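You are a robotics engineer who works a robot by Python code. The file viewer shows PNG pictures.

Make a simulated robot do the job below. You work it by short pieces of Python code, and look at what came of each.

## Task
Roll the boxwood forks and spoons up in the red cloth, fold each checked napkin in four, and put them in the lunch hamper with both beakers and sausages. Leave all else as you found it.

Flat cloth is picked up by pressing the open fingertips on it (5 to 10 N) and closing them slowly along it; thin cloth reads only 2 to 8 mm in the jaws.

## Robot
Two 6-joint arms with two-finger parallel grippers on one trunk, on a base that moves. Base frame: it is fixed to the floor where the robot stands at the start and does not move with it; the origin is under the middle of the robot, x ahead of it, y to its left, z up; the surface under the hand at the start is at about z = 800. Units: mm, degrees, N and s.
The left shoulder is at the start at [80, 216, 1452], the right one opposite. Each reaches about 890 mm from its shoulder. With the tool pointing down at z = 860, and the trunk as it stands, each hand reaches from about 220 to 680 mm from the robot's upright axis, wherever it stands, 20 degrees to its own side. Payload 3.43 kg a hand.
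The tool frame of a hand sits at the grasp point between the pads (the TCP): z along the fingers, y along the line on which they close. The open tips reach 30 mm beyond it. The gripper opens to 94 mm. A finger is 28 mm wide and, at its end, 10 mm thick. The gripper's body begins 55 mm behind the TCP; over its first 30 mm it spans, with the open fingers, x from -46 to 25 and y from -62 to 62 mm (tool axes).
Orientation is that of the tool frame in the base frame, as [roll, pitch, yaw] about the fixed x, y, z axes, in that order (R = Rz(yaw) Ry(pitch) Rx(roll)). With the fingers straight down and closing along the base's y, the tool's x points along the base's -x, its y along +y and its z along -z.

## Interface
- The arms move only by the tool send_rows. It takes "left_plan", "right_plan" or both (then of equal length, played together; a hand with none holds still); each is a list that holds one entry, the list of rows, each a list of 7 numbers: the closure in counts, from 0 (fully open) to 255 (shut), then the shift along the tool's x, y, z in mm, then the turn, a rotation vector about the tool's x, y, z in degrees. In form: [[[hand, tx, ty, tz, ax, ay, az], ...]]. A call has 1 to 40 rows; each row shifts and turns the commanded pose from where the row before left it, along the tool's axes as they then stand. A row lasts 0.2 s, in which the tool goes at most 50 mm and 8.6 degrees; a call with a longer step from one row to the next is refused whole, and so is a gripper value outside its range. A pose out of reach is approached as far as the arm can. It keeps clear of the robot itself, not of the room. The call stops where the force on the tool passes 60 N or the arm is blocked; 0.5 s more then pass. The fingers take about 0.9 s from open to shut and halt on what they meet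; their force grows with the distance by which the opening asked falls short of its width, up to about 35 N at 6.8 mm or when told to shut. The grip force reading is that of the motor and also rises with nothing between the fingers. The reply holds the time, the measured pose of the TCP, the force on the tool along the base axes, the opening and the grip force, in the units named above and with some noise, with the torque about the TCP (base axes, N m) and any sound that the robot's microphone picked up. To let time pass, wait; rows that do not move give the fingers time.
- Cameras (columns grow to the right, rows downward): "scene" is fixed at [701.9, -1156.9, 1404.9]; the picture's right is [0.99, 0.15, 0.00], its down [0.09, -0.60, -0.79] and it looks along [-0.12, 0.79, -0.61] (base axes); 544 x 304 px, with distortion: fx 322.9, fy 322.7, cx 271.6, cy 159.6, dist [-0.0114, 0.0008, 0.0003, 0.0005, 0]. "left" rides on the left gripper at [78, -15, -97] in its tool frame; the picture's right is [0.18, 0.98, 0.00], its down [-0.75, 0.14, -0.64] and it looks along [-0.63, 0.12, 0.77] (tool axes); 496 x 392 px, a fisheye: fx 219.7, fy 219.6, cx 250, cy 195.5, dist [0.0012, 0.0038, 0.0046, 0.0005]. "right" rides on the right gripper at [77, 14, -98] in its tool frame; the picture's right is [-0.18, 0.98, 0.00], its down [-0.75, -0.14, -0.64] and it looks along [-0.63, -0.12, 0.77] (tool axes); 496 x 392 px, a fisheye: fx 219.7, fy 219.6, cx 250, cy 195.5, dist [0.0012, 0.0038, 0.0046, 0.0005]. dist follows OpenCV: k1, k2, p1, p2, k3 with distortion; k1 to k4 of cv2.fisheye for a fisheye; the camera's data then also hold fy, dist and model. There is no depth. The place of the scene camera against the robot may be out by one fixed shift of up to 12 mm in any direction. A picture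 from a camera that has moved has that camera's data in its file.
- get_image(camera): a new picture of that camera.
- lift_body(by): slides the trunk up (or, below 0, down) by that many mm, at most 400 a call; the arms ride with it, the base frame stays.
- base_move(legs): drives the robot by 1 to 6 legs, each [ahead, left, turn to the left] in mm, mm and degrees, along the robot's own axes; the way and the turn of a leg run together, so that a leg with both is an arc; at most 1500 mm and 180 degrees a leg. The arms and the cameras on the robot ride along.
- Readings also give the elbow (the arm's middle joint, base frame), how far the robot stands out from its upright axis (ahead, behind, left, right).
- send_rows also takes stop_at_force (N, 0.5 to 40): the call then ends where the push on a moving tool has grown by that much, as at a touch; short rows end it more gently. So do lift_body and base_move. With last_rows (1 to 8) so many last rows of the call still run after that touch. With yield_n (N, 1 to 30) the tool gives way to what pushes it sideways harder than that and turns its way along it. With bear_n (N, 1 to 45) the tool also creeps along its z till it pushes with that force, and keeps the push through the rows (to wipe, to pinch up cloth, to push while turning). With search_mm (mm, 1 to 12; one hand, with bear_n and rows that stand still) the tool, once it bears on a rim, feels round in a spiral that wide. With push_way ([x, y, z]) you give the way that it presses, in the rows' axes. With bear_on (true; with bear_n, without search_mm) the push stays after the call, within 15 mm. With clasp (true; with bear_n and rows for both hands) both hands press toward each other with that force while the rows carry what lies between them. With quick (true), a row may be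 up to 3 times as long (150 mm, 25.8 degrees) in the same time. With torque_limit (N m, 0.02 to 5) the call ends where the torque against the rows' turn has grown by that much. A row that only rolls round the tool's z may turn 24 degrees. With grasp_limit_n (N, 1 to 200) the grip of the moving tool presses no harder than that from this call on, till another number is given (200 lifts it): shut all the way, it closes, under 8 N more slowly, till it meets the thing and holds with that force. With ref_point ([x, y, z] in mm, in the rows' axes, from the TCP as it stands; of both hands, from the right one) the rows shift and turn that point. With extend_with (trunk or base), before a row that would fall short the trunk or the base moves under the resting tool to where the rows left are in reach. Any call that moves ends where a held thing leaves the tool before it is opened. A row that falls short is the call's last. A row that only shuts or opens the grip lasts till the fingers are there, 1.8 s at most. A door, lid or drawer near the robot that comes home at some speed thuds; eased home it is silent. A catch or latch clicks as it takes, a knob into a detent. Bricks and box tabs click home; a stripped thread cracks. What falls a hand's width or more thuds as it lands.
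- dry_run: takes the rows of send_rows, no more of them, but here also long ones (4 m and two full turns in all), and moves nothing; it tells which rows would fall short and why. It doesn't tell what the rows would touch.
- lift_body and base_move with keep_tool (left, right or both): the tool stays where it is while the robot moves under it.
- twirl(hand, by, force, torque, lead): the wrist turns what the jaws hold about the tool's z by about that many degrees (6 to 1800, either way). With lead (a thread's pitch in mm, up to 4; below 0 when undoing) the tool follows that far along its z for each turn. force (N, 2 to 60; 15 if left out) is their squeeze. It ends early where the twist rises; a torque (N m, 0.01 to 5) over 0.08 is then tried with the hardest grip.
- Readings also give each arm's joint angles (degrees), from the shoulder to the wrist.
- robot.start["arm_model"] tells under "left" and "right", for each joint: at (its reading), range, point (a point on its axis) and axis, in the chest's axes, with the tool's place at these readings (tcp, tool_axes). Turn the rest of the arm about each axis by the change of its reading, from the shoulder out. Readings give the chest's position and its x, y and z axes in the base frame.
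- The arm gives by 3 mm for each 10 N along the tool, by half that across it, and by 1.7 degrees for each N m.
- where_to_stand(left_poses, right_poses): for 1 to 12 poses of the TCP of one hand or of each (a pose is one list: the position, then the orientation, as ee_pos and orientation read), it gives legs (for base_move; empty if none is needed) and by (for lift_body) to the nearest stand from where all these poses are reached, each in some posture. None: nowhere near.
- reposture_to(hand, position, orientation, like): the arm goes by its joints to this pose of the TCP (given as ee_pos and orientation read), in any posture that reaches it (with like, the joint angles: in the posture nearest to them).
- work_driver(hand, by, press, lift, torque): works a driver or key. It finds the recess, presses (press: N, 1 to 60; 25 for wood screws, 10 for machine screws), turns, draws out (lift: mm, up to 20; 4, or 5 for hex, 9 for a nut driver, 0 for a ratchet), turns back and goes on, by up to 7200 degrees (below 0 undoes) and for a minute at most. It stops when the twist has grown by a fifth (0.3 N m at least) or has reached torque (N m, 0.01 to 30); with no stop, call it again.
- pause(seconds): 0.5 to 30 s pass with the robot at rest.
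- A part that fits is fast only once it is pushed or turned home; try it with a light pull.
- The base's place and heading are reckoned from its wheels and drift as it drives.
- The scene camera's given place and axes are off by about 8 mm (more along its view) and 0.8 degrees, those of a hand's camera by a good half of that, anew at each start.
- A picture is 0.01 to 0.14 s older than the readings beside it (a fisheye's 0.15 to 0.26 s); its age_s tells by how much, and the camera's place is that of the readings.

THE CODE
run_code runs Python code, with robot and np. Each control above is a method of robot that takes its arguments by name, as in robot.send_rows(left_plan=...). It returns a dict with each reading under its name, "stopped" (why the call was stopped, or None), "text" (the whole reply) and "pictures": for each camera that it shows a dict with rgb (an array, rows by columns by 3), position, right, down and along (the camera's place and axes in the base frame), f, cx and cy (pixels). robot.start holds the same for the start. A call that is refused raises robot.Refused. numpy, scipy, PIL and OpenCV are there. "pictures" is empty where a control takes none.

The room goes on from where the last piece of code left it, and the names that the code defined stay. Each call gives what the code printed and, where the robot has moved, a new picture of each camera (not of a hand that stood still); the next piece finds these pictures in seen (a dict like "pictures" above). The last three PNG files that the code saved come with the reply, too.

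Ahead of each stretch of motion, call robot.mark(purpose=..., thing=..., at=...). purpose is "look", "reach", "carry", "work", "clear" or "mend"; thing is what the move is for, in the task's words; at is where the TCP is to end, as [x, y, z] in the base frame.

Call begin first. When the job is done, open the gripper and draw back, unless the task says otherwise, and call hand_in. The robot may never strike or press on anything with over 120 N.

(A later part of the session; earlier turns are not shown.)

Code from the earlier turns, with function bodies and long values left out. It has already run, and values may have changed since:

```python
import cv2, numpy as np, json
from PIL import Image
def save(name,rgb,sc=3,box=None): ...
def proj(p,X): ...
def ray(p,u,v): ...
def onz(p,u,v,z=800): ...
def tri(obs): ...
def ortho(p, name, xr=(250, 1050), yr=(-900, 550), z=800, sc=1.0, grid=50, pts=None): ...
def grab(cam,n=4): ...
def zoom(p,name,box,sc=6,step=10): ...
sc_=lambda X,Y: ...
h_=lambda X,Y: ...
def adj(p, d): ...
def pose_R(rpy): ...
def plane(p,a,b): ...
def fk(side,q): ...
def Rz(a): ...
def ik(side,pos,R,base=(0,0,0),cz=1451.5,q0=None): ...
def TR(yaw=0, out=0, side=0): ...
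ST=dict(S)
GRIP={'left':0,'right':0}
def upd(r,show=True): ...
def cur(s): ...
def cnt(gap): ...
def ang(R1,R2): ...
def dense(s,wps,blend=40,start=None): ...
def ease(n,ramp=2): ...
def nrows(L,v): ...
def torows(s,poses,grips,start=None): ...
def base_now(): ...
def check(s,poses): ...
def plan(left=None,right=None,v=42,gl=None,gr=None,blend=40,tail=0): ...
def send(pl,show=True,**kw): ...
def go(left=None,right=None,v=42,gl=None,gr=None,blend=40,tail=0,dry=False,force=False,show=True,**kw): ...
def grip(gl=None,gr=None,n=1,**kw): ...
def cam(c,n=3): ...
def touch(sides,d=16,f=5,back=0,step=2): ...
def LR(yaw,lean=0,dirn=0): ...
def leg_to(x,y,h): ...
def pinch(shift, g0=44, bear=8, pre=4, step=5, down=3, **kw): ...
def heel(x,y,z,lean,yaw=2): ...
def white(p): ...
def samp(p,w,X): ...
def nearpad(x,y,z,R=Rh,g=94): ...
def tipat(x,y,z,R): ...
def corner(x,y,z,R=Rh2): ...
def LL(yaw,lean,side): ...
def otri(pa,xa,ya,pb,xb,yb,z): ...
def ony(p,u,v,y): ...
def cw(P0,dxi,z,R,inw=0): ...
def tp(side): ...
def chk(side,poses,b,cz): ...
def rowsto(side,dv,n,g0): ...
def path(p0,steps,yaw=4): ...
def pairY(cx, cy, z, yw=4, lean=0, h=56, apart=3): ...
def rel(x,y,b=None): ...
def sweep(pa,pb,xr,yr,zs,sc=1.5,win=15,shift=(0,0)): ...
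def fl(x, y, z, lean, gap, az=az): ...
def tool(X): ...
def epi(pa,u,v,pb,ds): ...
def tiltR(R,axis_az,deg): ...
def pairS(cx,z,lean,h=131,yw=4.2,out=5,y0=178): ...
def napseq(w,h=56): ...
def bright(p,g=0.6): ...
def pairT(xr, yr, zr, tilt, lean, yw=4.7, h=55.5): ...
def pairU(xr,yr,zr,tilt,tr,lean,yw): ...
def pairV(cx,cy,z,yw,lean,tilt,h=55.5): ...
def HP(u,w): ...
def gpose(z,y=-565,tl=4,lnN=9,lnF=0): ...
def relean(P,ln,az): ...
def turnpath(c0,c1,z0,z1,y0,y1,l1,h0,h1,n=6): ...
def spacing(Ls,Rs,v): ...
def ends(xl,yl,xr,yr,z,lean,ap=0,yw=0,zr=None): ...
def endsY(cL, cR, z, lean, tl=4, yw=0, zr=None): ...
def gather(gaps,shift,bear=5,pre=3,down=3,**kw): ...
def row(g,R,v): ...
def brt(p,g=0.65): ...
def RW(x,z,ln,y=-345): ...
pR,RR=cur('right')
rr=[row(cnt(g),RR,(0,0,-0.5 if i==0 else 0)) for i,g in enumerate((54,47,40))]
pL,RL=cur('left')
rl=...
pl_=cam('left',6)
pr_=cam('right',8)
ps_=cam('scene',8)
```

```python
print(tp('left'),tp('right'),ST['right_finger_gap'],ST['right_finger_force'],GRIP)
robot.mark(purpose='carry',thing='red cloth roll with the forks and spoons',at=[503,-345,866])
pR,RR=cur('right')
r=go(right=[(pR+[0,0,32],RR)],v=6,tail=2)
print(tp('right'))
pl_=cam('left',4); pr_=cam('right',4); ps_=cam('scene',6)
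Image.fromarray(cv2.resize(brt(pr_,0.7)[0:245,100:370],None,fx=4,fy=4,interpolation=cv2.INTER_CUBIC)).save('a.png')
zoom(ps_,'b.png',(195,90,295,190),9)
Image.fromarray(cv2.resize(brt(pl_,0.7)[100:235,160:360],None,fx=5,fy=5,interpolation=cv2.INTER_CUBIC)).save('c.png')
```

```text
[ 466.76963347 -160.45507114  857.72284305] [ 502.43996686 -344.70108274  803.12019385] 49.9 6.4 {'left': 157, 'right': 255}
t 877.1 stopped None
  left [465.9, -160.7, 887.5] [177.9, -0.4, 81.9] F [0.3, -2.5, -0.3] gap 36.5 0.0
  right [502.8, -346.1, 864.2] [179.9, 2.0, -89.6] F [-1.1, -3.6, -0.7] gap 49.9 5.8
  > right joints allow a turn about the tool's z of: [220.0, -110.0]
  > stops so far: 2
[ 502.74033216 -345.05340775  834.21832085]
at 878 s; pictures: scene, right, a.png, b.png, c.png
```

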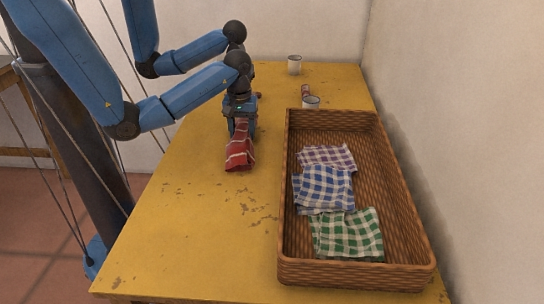

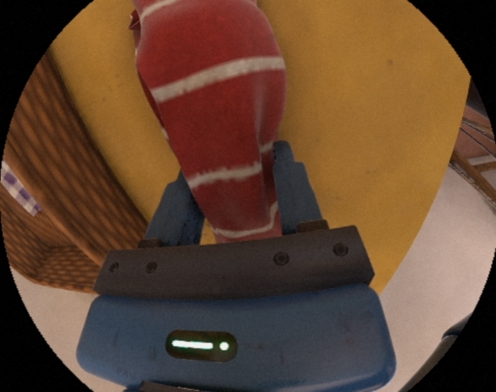

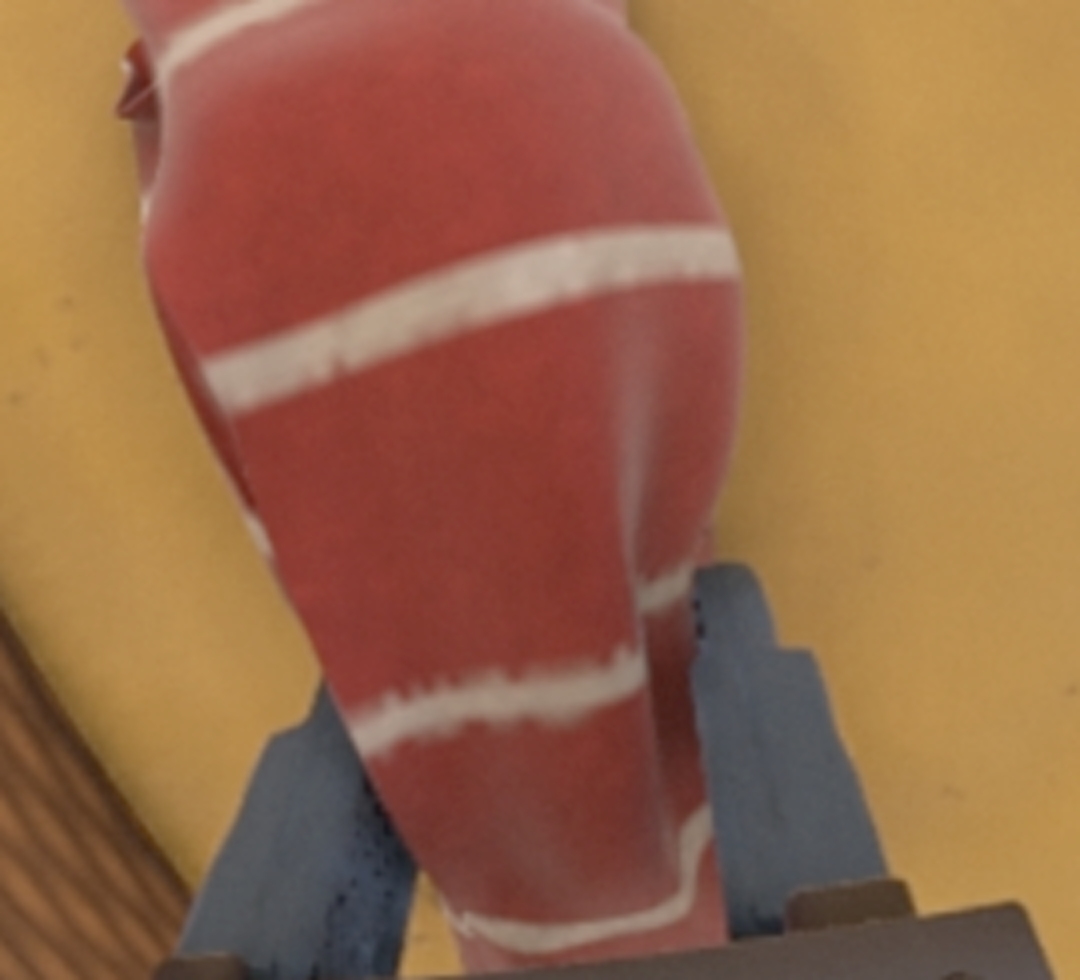

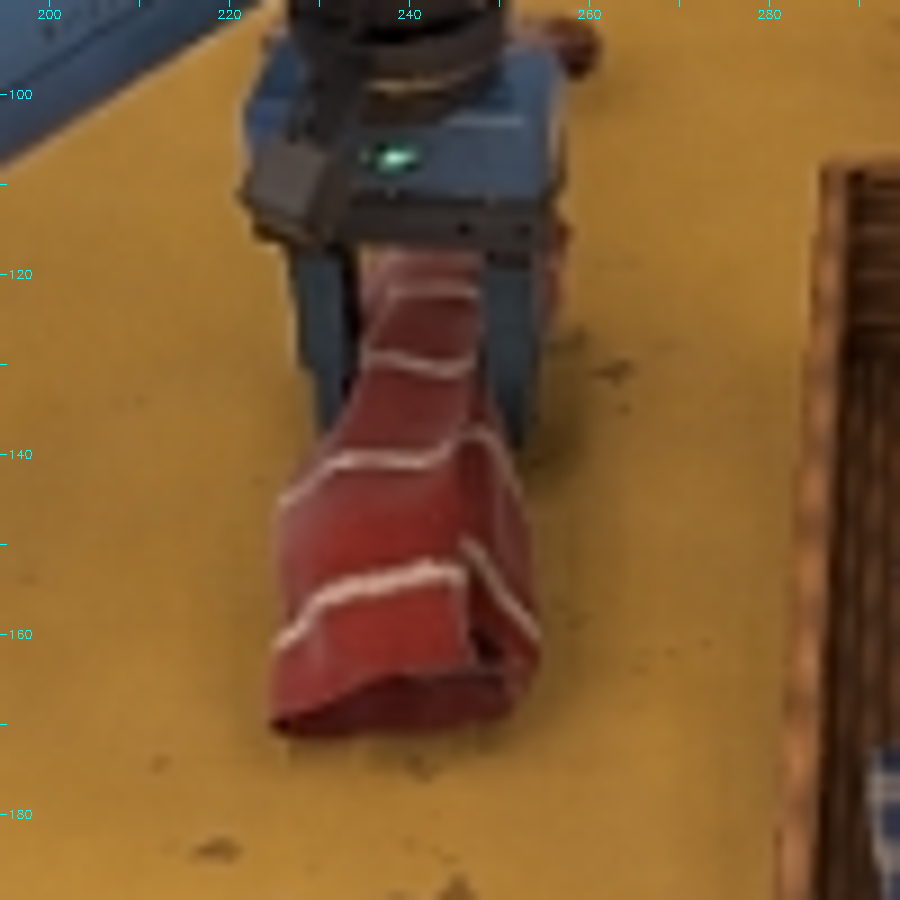

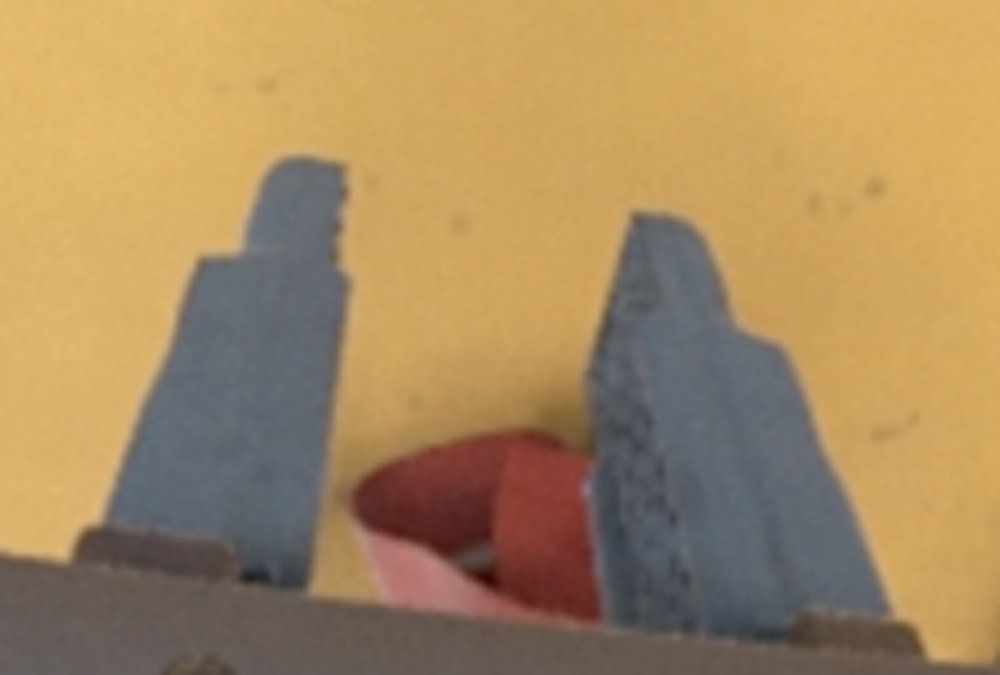

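```python
b,cz=base_now(); print(b,cz)
def RP(xy,z,ln,yw=4): return ends(0,0,xy[0],xy[1],z,ln,2,yw=yw)[1]
Wr=300
for czz in (1342,1310,1280,1255):
    print(czz,[(ln,chk('right',[RP(HP(60,Wr),940,22),RP(HP(150,Wr),910,ln+3),RP(HP(213,Wr),822,ln)],b,czz)) for ln in (12,16,20)])
Rw=[RP((508,-352),870,7,1),RP((535,-390),920,19,2),RP((600,-480),948,25,3),RP(HP(10,Wr-8),950,25),RP(HP(100,Wr),935,23)]
LP=lambda x,y,z,ln,yw=0: ends(x,y,0,0,z,ln,0,yw=yw)[0]
Lw=[LP(475,-150,868,8,-6),LP(490,-135,885,15,-4),LP(505,-120,905,22,-2),LP(515,-110,920,27,0),LP(520,-105,925,29,0)]
print(chk('right',Rw,b,cz)); print(chk('left',Lw,b,cz),chk('left',Lw[-1:],b,1280),chk('left',Lw[-1:],b,1255))
go(left=Lw,right=Rw,v=20,dry=True)
```

```text
[103.8, -372.3, -0.4] 1341.8
1342 [(12, [(102, -100, 0.0), (68, -91, 0.0), (23, -62, 18.4)]), (16, [(102, -100, 0.0), (73, -89, 0.0), (23, -59, 8.6)]), (20, [(102, -100, 0.0), (77, -86, 0.0), (24, -57, 0.0)])]
1310 [(12, [(104, -105, 0.0), (72, -96, 0.0), (23, -66, 8.4)]), (16, [(104, -105, 0.0), (76, -94, 0.0), (26, -65, 0.0)]), (20, [(104, -105, 0.0), (80, -91, 0.0), (38, -66, 0.0)])]
1280 [(12, [(106, -110, 0.0), (75, -101, 0.0), (23, -70, 0.3)]), (16, [(106, -110, 0.0), (79, -98, 0.0), (37, -73, 0.0)]), (20, [(106, -110, 0.0), (83, -95, 0.0), (46, -73, 0.0)])]
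1255 [(12, [(108, -114, 1.1), (76, -104, 0.0), (32, -77, 0.0)]), (16, [(108, -114, 1.1), (81, -102, 0.0), (43, -78, 0.0)]), (20, [(108, -114, 1.1), (85, -99, 0.0), (50, -77, 0.0)])]
[(111, -111, 0.0), (123, -109, 0.0), (125, -105, 0.0), (115, -102, 0.0), (93, -95, 0.0)]
[(130, -111, 0.0), (134, -106, 0.0), (136, -101, 0.0), (138, -97, 0.0), (139, -95, 0.0)] [(146, -110, 0.9)] [(146, -114, 14.3)]
ik left worst 3.0 [  13.7  -14.7    0.   139.     6.4  -95.9 -101. ] elbow z 979.0 rows 22
ik right worst 0 [ -4.8  25.6   0.   93.1   1.8 -95.7 -89.4] elbow z 982.0 rows 22
every row is in reach
at 878 s; pictures: scene
```

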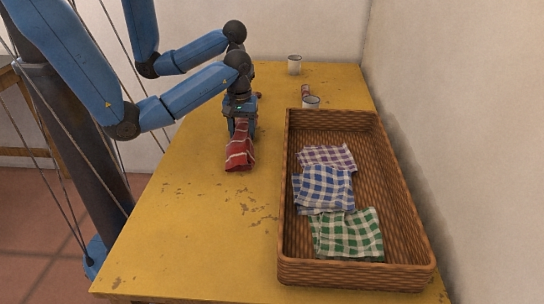

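```python
robot.mark(purpose='carry',thing='red cloth roll with the forks and spoons',at=[545,-420,960])
Rw1=[RP((507,-350),868,6,1),RP((528,-382),912,16,2),RP((552,-420),936,21,3)]
Lw1=[LP(478,-148,868,9,-6),LP(500,-125,900,20,-3),LP(520,-110,925,29,0)]
r=go(left=Lw1,right=Rw1,v=14,force=True)
print(tp('left'),tp('right'))
pl_=cam('left',3); pr_=cam('right',3); ps_=cam('scene',5)
Image.fromarray(cv2.resize(brt(pr_,0.7)[0:245,80:370],None,fx=4,fy=4,interpolation=cv2.INTER_CUBIC)).save('a.png')
zoom(ps_,'b.png',(200,80,310,190),8)
Image.fromarray(cv2.resize(brt(pl_,0.7)[100:260,160:380],None,fx=5,fy=5,interpolation=cv2.INTER_CUBIC)).save('c.png')
```

```text
t 881.2 stopped None
  left [505.9, -109.2, 951.6] [150.8, 0.1, 90.1] F [-0.7, -0.5, -0.2] gap 36.5 0.0
  right [540.5, -421.9, 963.7] [-158.7, 2.0, -86.8] F [-3.8, -1.0, -1.7] gap 49.6 6.2
  > left joints allow a turn about the tool's z of: [70.0, -270.0]
  > right joints allow a turn about the tool's z of: [240.0, -100.0]
  > stops so far: 2
[ 520.53584725 -109.22016174  925.41237757] [ 551.32609307 -420.31773742  935.76629001]
at 881 s; pictures: scene, right, left, a.png, b.png, c.png
```

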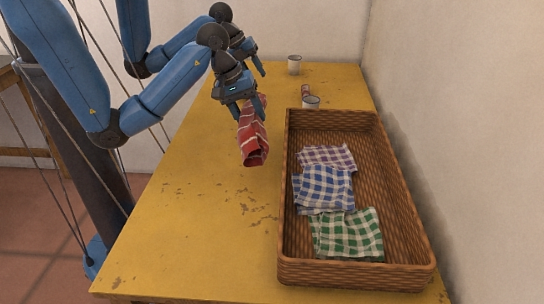

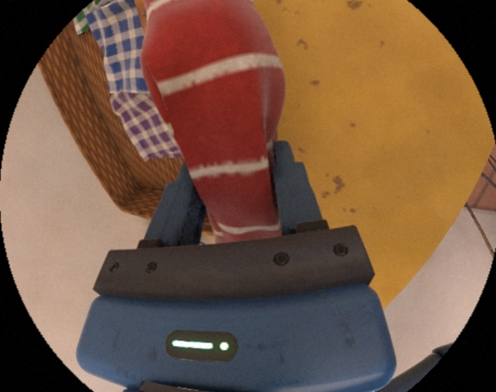

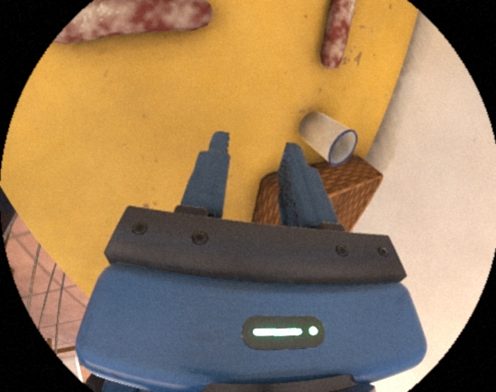

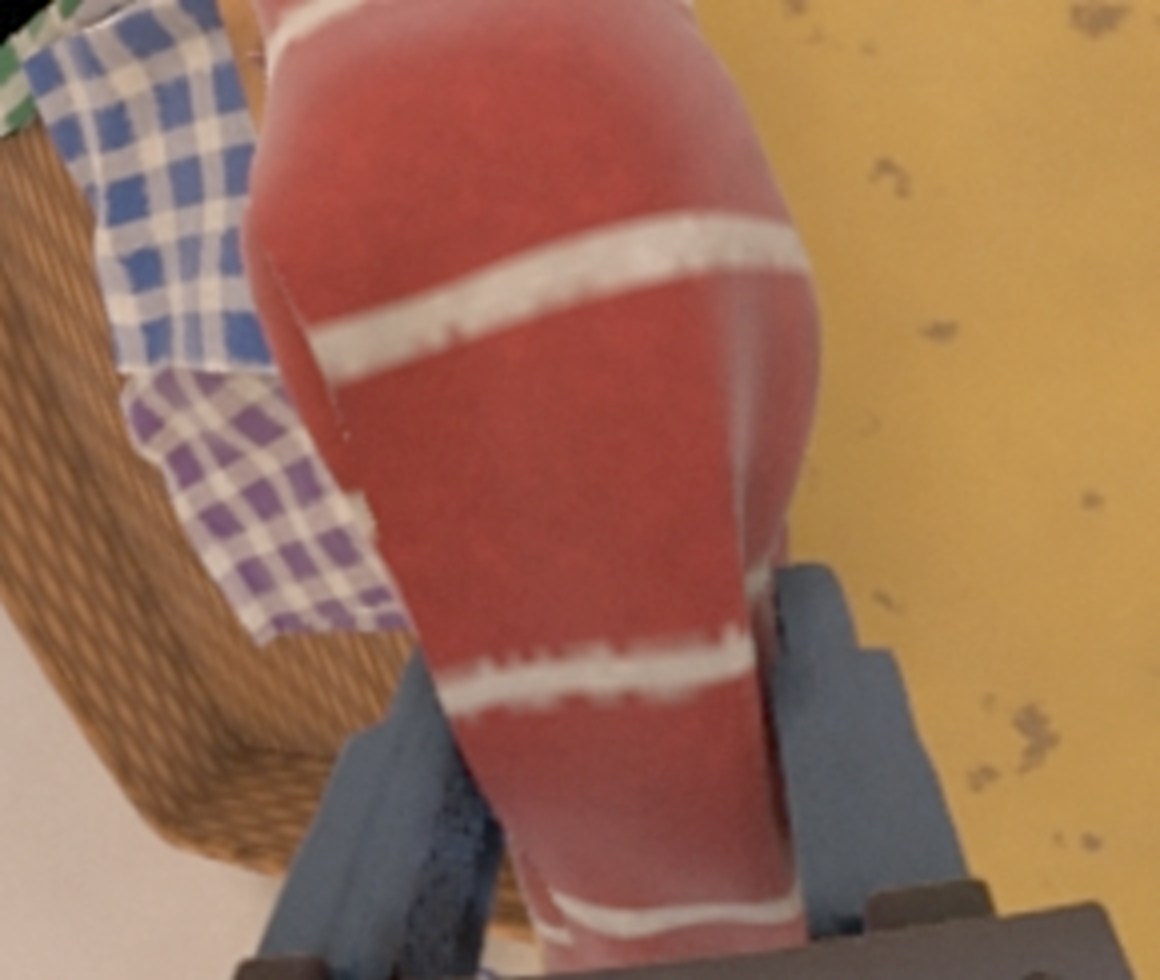

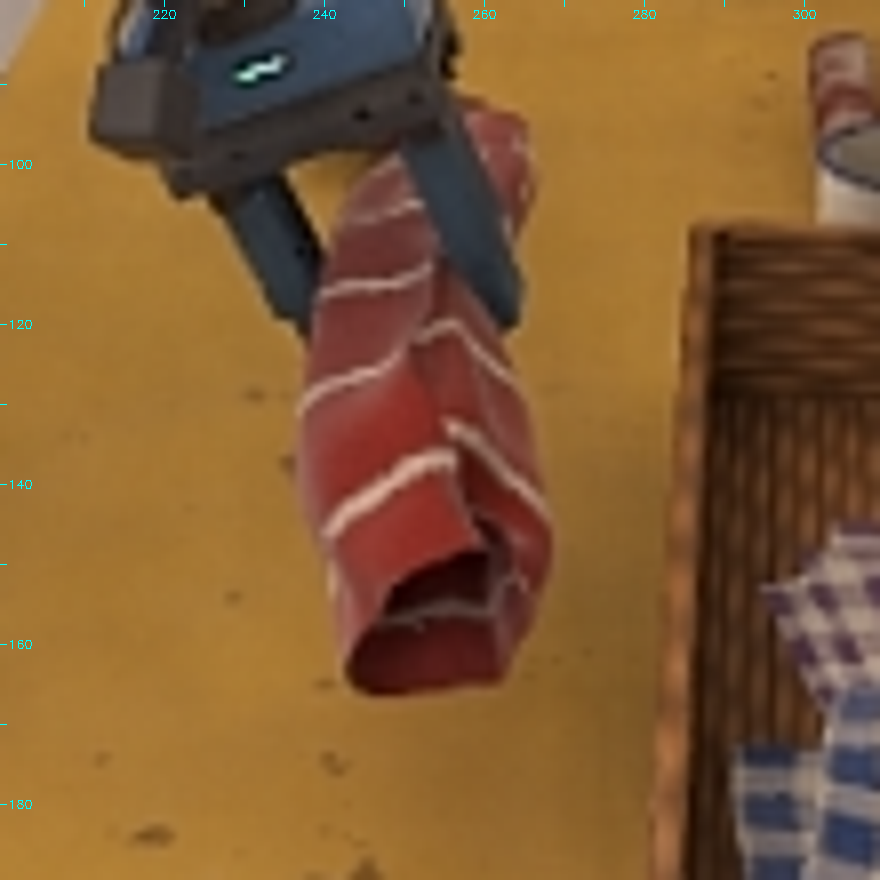

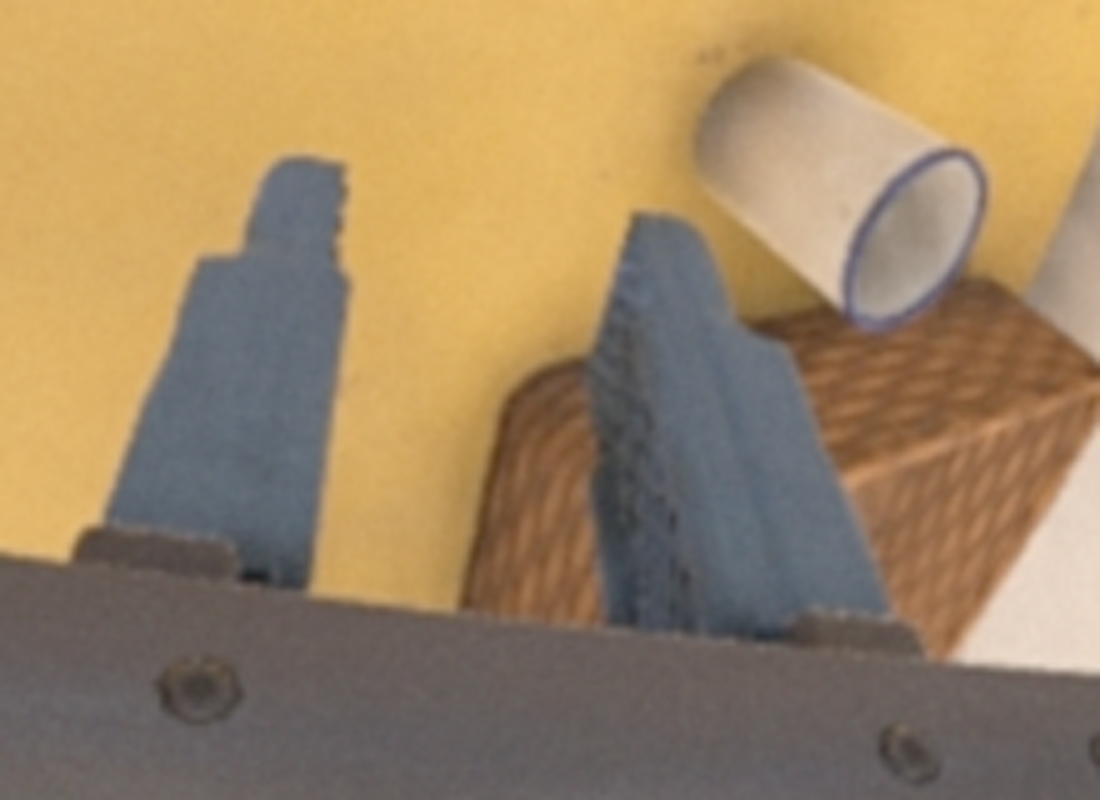

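```python
o=np.array(ps_['position']); X=onz(ps_,250,166,880); d=(X-o)/np.linalg.norm(X-o)
print([ (o+d*(yy-o[1])/d[1]).round() for yy in (-535,-550)])
Rw2=[RP((600,-478),958,24,4),RP(HP(10,Wr-8),962,24),RP(HP(100,Wr),948,22),RP(HP(175,Wr),925,20),RP(HP(208,Wr),898,18)]
print(chk('right',Rw2,b,cz))
robot.mark(purpose='carry',thing='red cloth roll with the forks and spoons',at=[858,-529,850])
r=go(right=Rw2,v=18)
print(tp('right'))
pr_=cam('right',3); ps_=cam('scene',5)
zoom(ps_,'b.png',(280,100,440,270),6)
```

```text
[array([ 570., -535.,  876.]), array([ 574., -550.,  888.])]
[(125, -108, 0.0), (115, -106, 0.0), (93, -98, 0.0), (68, -87, 0.0), (47, -77, 0.0)]
t 886.5 stopped None
  left [505.3, -109.3, 950.9] [150.8, 0.1, 90.1] F [-0.5, -0.2, 0.6] gap 36.5 0.0
  right [856.8, -528.6, 926.5] [-161.7, 1.8, -85.0] F [-1.5, -1.9, -0.1] gap 49.6 6.5
  > right joints allow a turn about the tool's z of: [260.0, -80.0]
  > stops so far: 2
[ 866.10595338 -526.88775185  898.0312902 ]
at 887 s; pictures: scene, right, b.png
```

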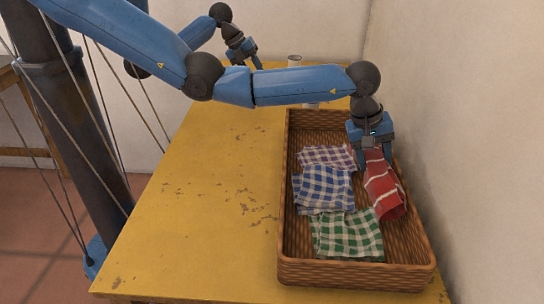

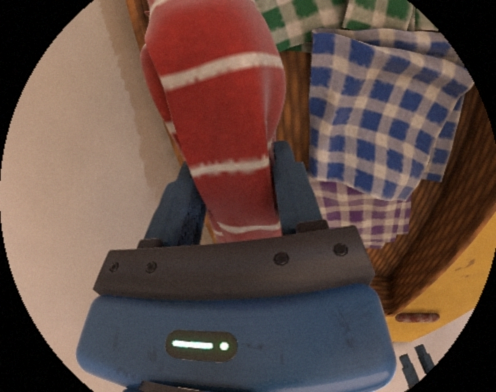

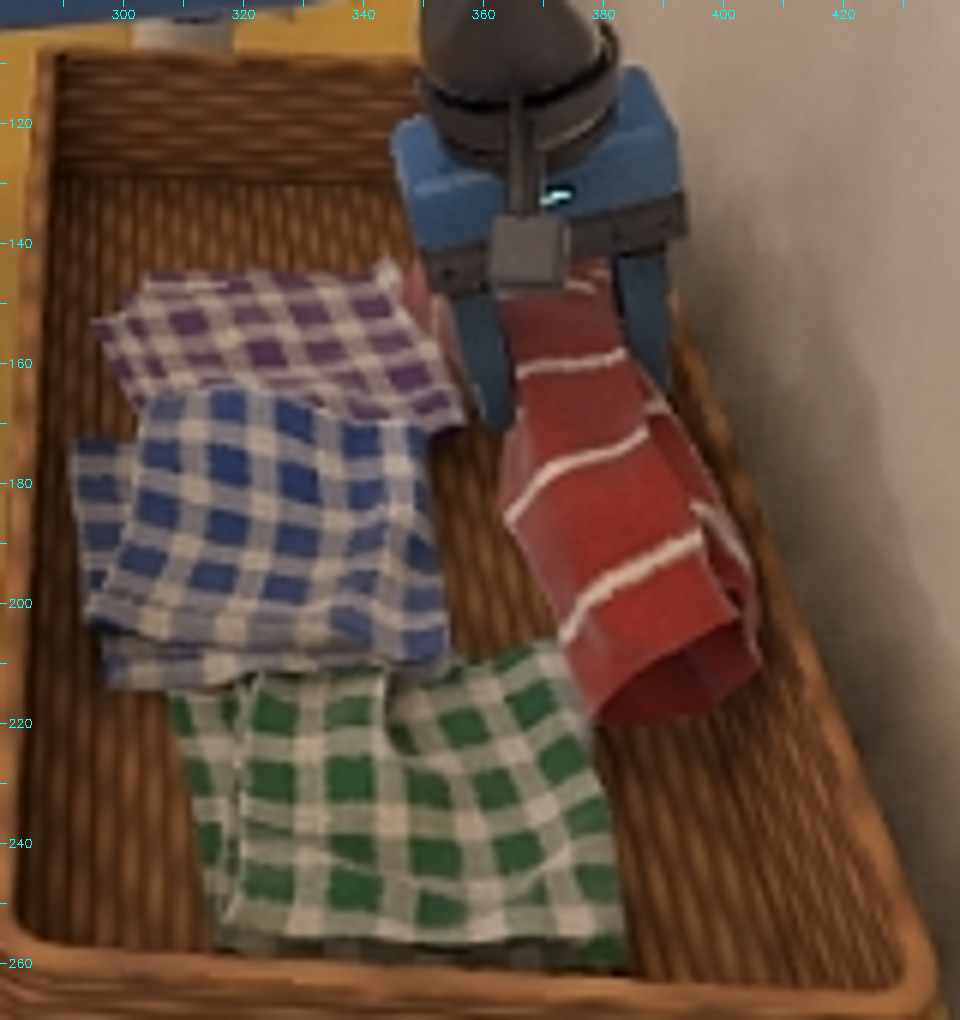

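```python
robot.mark(purpose='carry',thing='red cloth roll with the forks and spoons',at=[861,-529,850])
r=upd(robot.lift_body(by=-60))
b,cz=base_now(); print(tp('right'),tp('left'),cz)
P=RP(HP(212,Wr),823,16); print(chk('right',[P],b,cz))
r=go(right=[P],v=6,stop_at_force=6)
print(tp('right'))
pr_=cam('right',3); ps_=cam('scene',5)
zoom(ps_,'b.png',(300,120,440,270),7)
Image.fromarray(cv2.resize(brt(pr_,0.7)[0:245,80:370],None,fx=4,fy=4,interpolation=cv2.INTER_CUBIC)).save('a.png')
```

```text
t 888.1 stopped None
  left [505.0, -109.5, 891.7] [150.8, 0.1, 90.1] F [-0.2, -0.2, 1.2] gap 36.5 0.0
  right [856.7, -528.9, 867.6] [-162.1, 1.8, -85.1] F [-1.6, -2.4, -0.2] gap 49.6 5.8
  > stops so far: 2
[ 865.81040548 -527.21896443  839.06625452] [ 519.63584725 -109.52016174  865.51237757] 1281.7
[(38, -73, 0.0)]
t 889.3 stopped None
  left [505.2, -109.5, 891.2] [150.8, 0.1, 90.1] F [-0.3, -0.3, 1.3] gap 36.5 0.0
  right [860.9, -529.3, 850.9] [-163.6, 1.8, -85.6] F [-1.4, -1.4, 1.3] gap 49.6 6.3
  > right joints allow a turn about the tool's z of: [260.0, -80.0]
  > stops so far: 2
[ 869.27592707 -527.74885199  822.13478167]
at 889 s; pictures: scene, right, left, b.png, a.png
```

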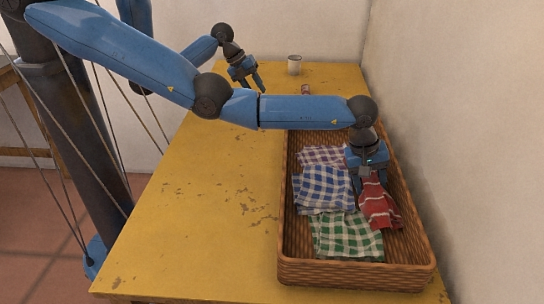

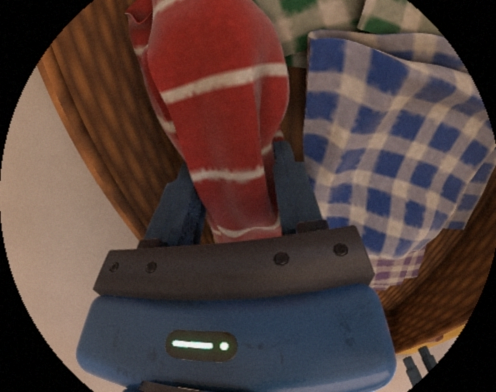

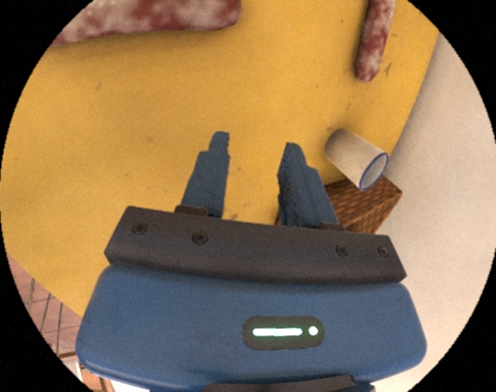

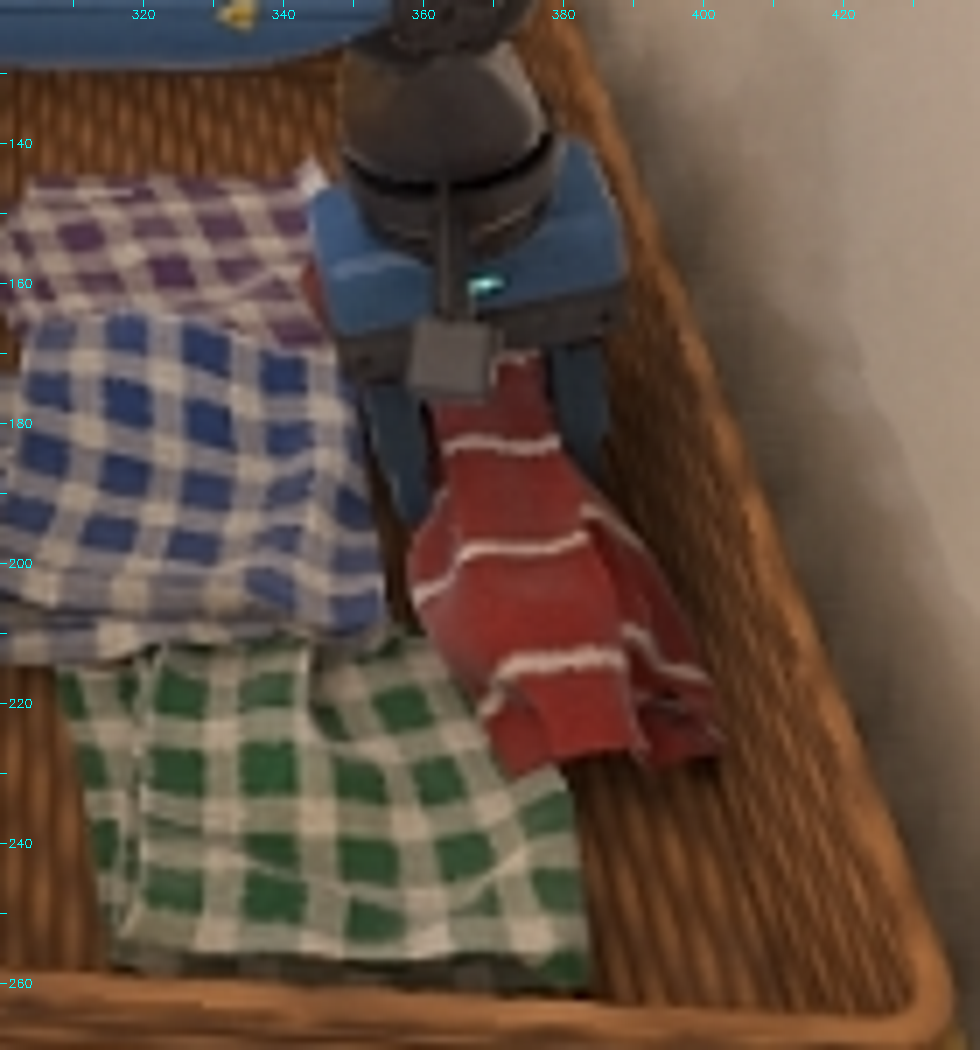

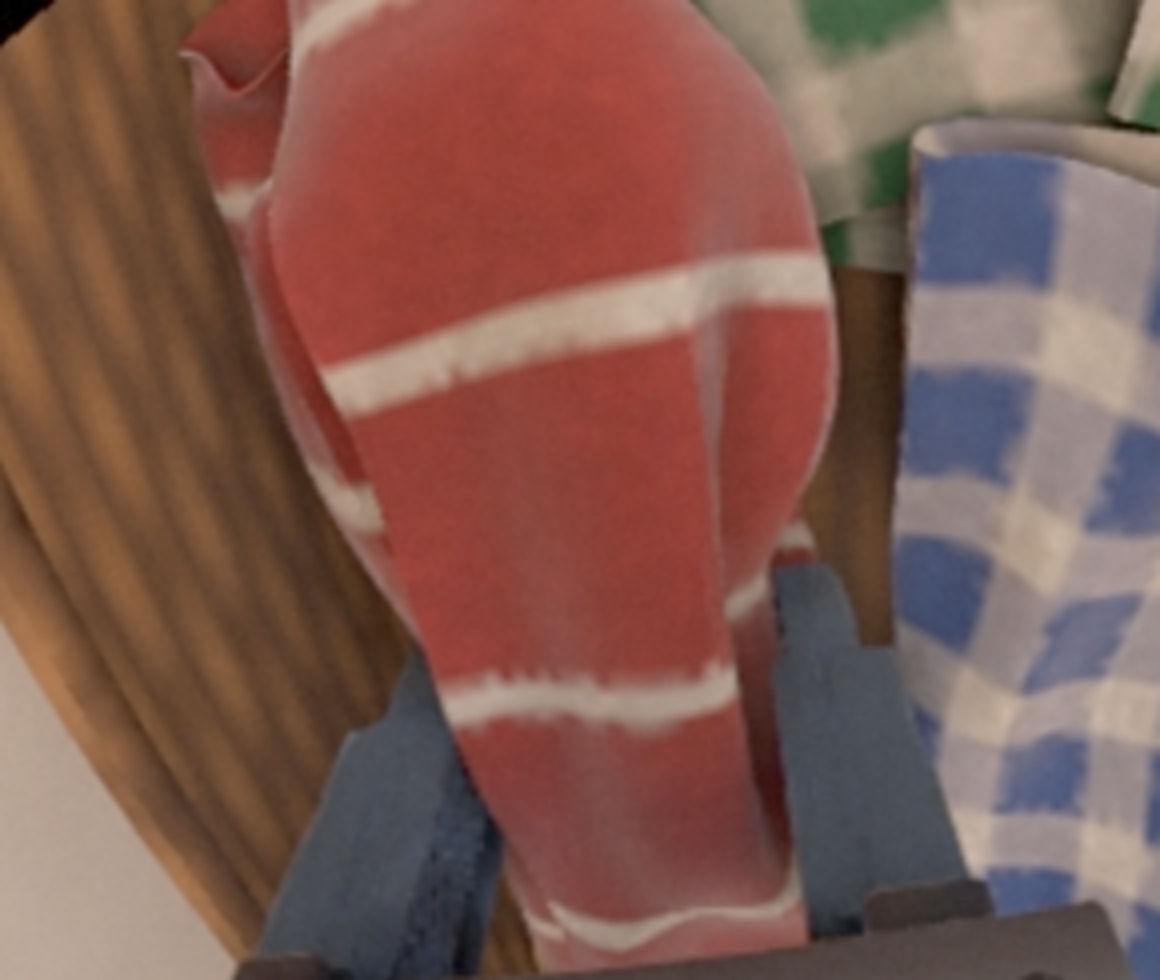

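```python
robot.mark(purpose='clear',thing='red cloth roll with the forks and spoons',at=[820,-520,955])
pR,RR=cur('right')
send({'right_plan':[[row(255,RR,(0,0,-1.5)),row(cnt(55),RR,(0,0,0)),row(cnt(62),RR,(0,0,0)),row(cnt(62),RR,(0,0,0))]]},False,grasp_limit_n=200)
t0=tp('right')
r=go(right=[RP((t0[0]-8,t0[1]),850,16),RP((t0[0]-20,t0[1]),885,18),RP((t0[0]-42,t0[1]+8),925,22)],v=20,blend=15)
print(tp('right'))
pr_=cam('right',6); ps_=cam('scene',6)
zoom(ps_,'b.png',(300,120,440,270),7)
ortho(pr_,'c.png',(760,960),(-720,-360),822,3.6,25)
Image.fromarray(cv2.resize(brt(pr_,0.7)[0:245,80:370],None,fx=4,fy=4,interpolation=cv2.INTER_CUBIC)).save('a.png')
```

```text
t 892.4 stopped None
  left [505.2, -109.4, 891.2] [150.8, 0.1, 90.1] F [-0.3, -0.3, 1.0] gap 36.5 0.0
  right [816.3, -522.4, 953.1] [-158.2, 1.9, -85.0] F [-1.2, -3.2, -1.5] gap 61.8 0.1
  > right joints allow a turn about the tool's z of: [260.0, -80.0]
  > stops so far: 2
[ 827.3181497  -520.5089857   925.26073919]
at 892 s; pictures: scene, right, b.png, c.png, a.png
```

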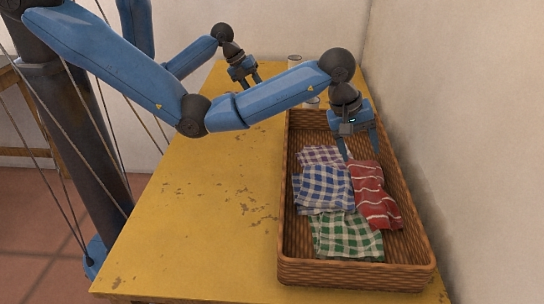

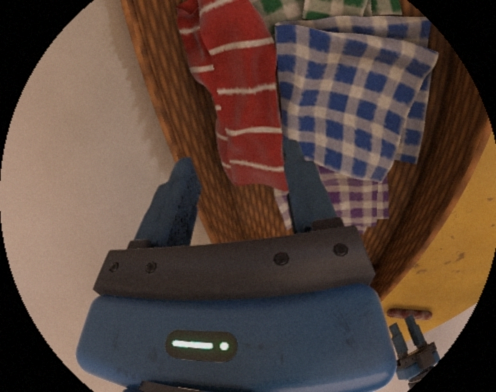

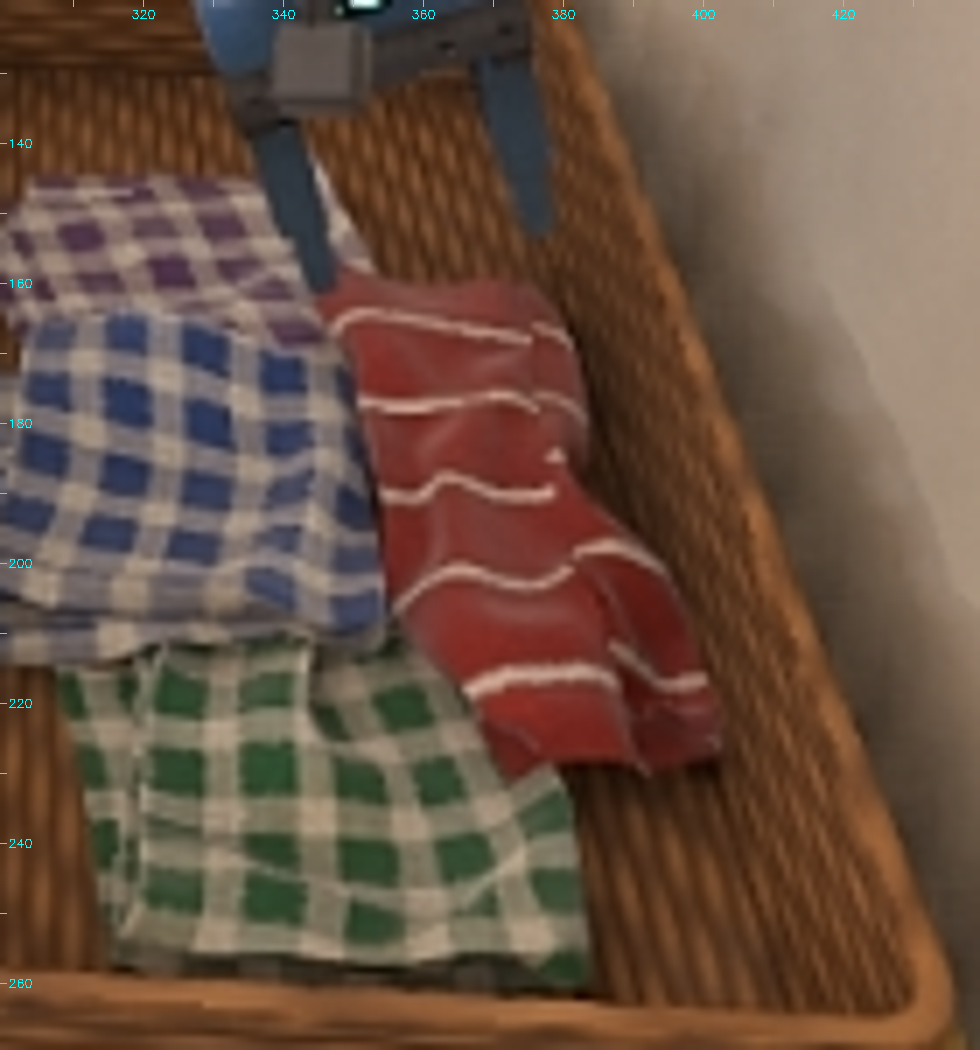

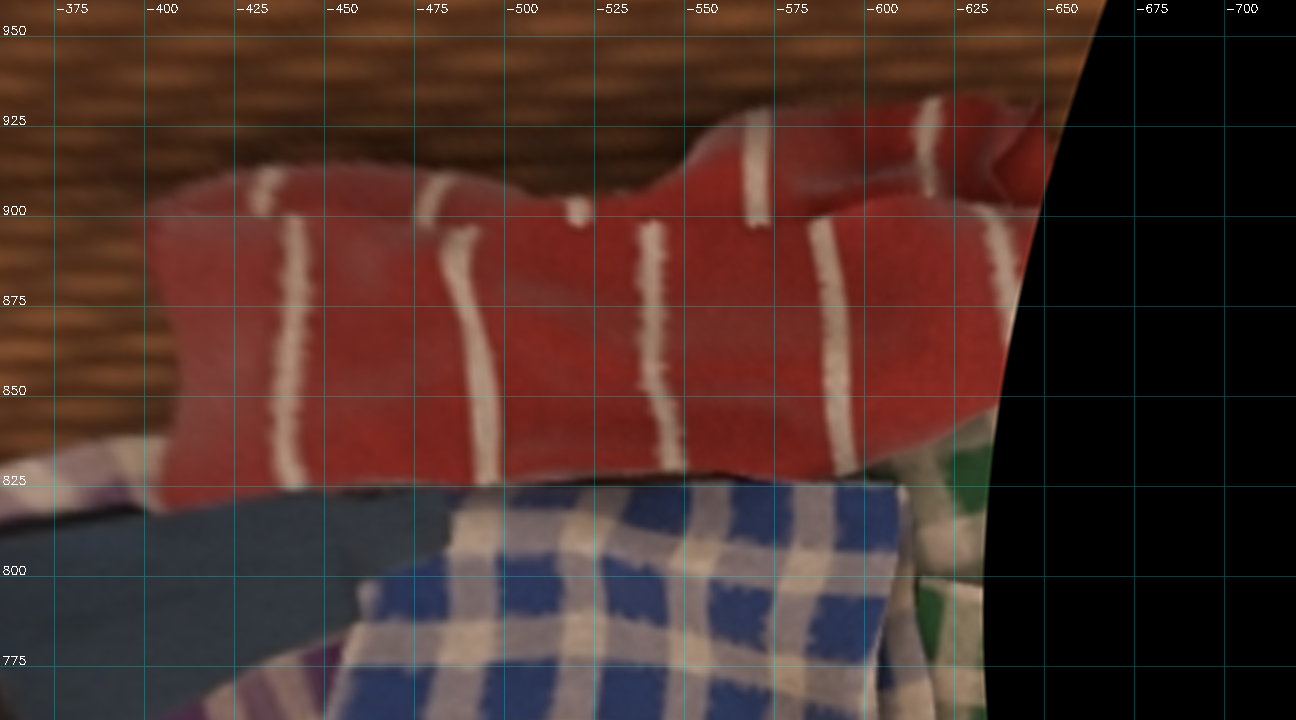

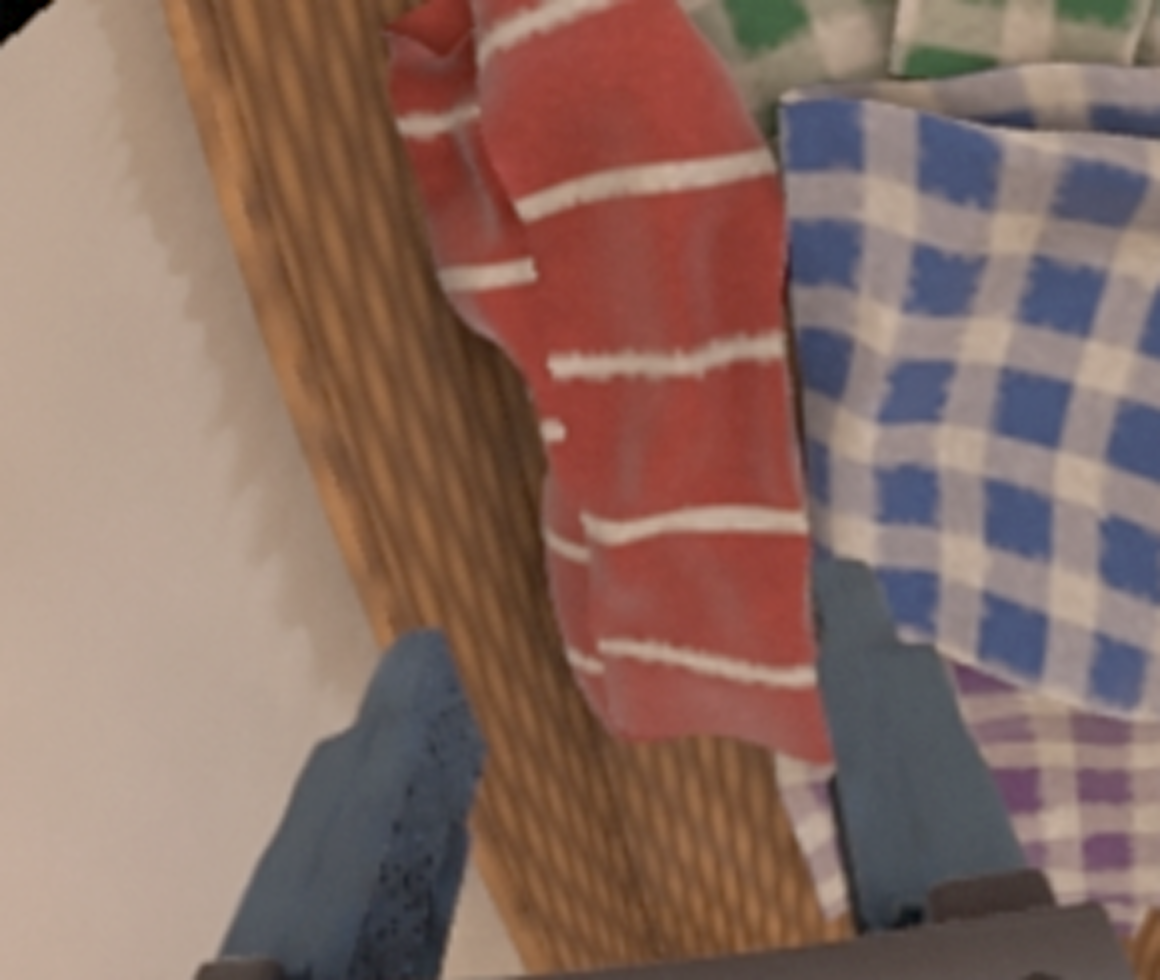

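```python
S=(92,-82,0)
def HY(x,y,z,yaw,ln,az=0): return tipat(x,y,z,LR(yaw,ln,az))
for czz in (1282,1300):
    print(czz,'s2',chk('right',[HY(685,30,880,94,18,10),HY(685,30,806,94,8,4),HY(720,-80,925,94,26,5),HY(*HP(215,85),915,94,26,4),HY(*HP(238,85),824,94,25,4)],S,czz))
    print(czz,'s1',chk('right',[HY(441,-20,870,0,22),HY(441,-20,808,0,12),HY(500,-50,880,20,25),HY(600,-150,925,60,30)],S,czz))
robot.mark(purpose='reach',thing='sausage',at=[685,30,840])
r=upd(robot.base_move(legs=[leg_to(*S)]))
print(tp('left'),tp('right'),base_now())
pl_=cam('left',5); pr_=cam('right',5); ps_=cam('scene',5)
a=np.hstack([pl_['rgb'],pr_['rgb']]); Image.fromarray(cv2.resize(a,None,fx=1.6,fy=1.6,interpolation=cv2.INTER_CUBIC)).save('a.png')
A=ortho(pl_,None,(330,800),(-200,300),817,1.4,50);B=ortho(pr_,None,(530,1000),(-420,80),809,1.4,50,[HP(u,w) for u in (0,262) for w in (0,160)])
Image.fromarray(np.hstack([A,B])).save('c.png')
```

```text
1282 s2 [(79, -97, 0.0), (58, -91, 0.0), (95, -100, 0.0), (68, -85, 0.0), (44, -67, 0.0)]
1282 s1 [(124, -114, 0.0), (114, -110, 0.0), (124, -109, 0.0), (126, -107, 0.0)]
1300 s2 [(77, -95, 0.0), (55, -88, 0.0), (94, -97, 0.0), (66, -83, 0.0), (40, -63, 0.0)]
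1300 s1 [(122, -110, 0.0), (112, -106, 0.0), (122, -106, 0.0), (124, -103, 0.0)]
t 894.8 stopped None
  left [492.2, 179.1, 891.7] [150.8, 0.0, 90.3] F [0.2, 1.5, 0.1] gap 36.5 0.0
  right [805.3, -233.2, 952.6] [-158.2, 2.0, -84.8] F [-2.2, -1.3, 1.7] gap 61.8 0.0
  > stops so far: 2
[506.83558915 179.17663247 865.51233768] [ 816.30707811 -231.22214942  924.76239345] ([91.6, -83.2, -0.1], 1281.6)
at 895 s; pictures: scene, right, left, a.png, c.png
```

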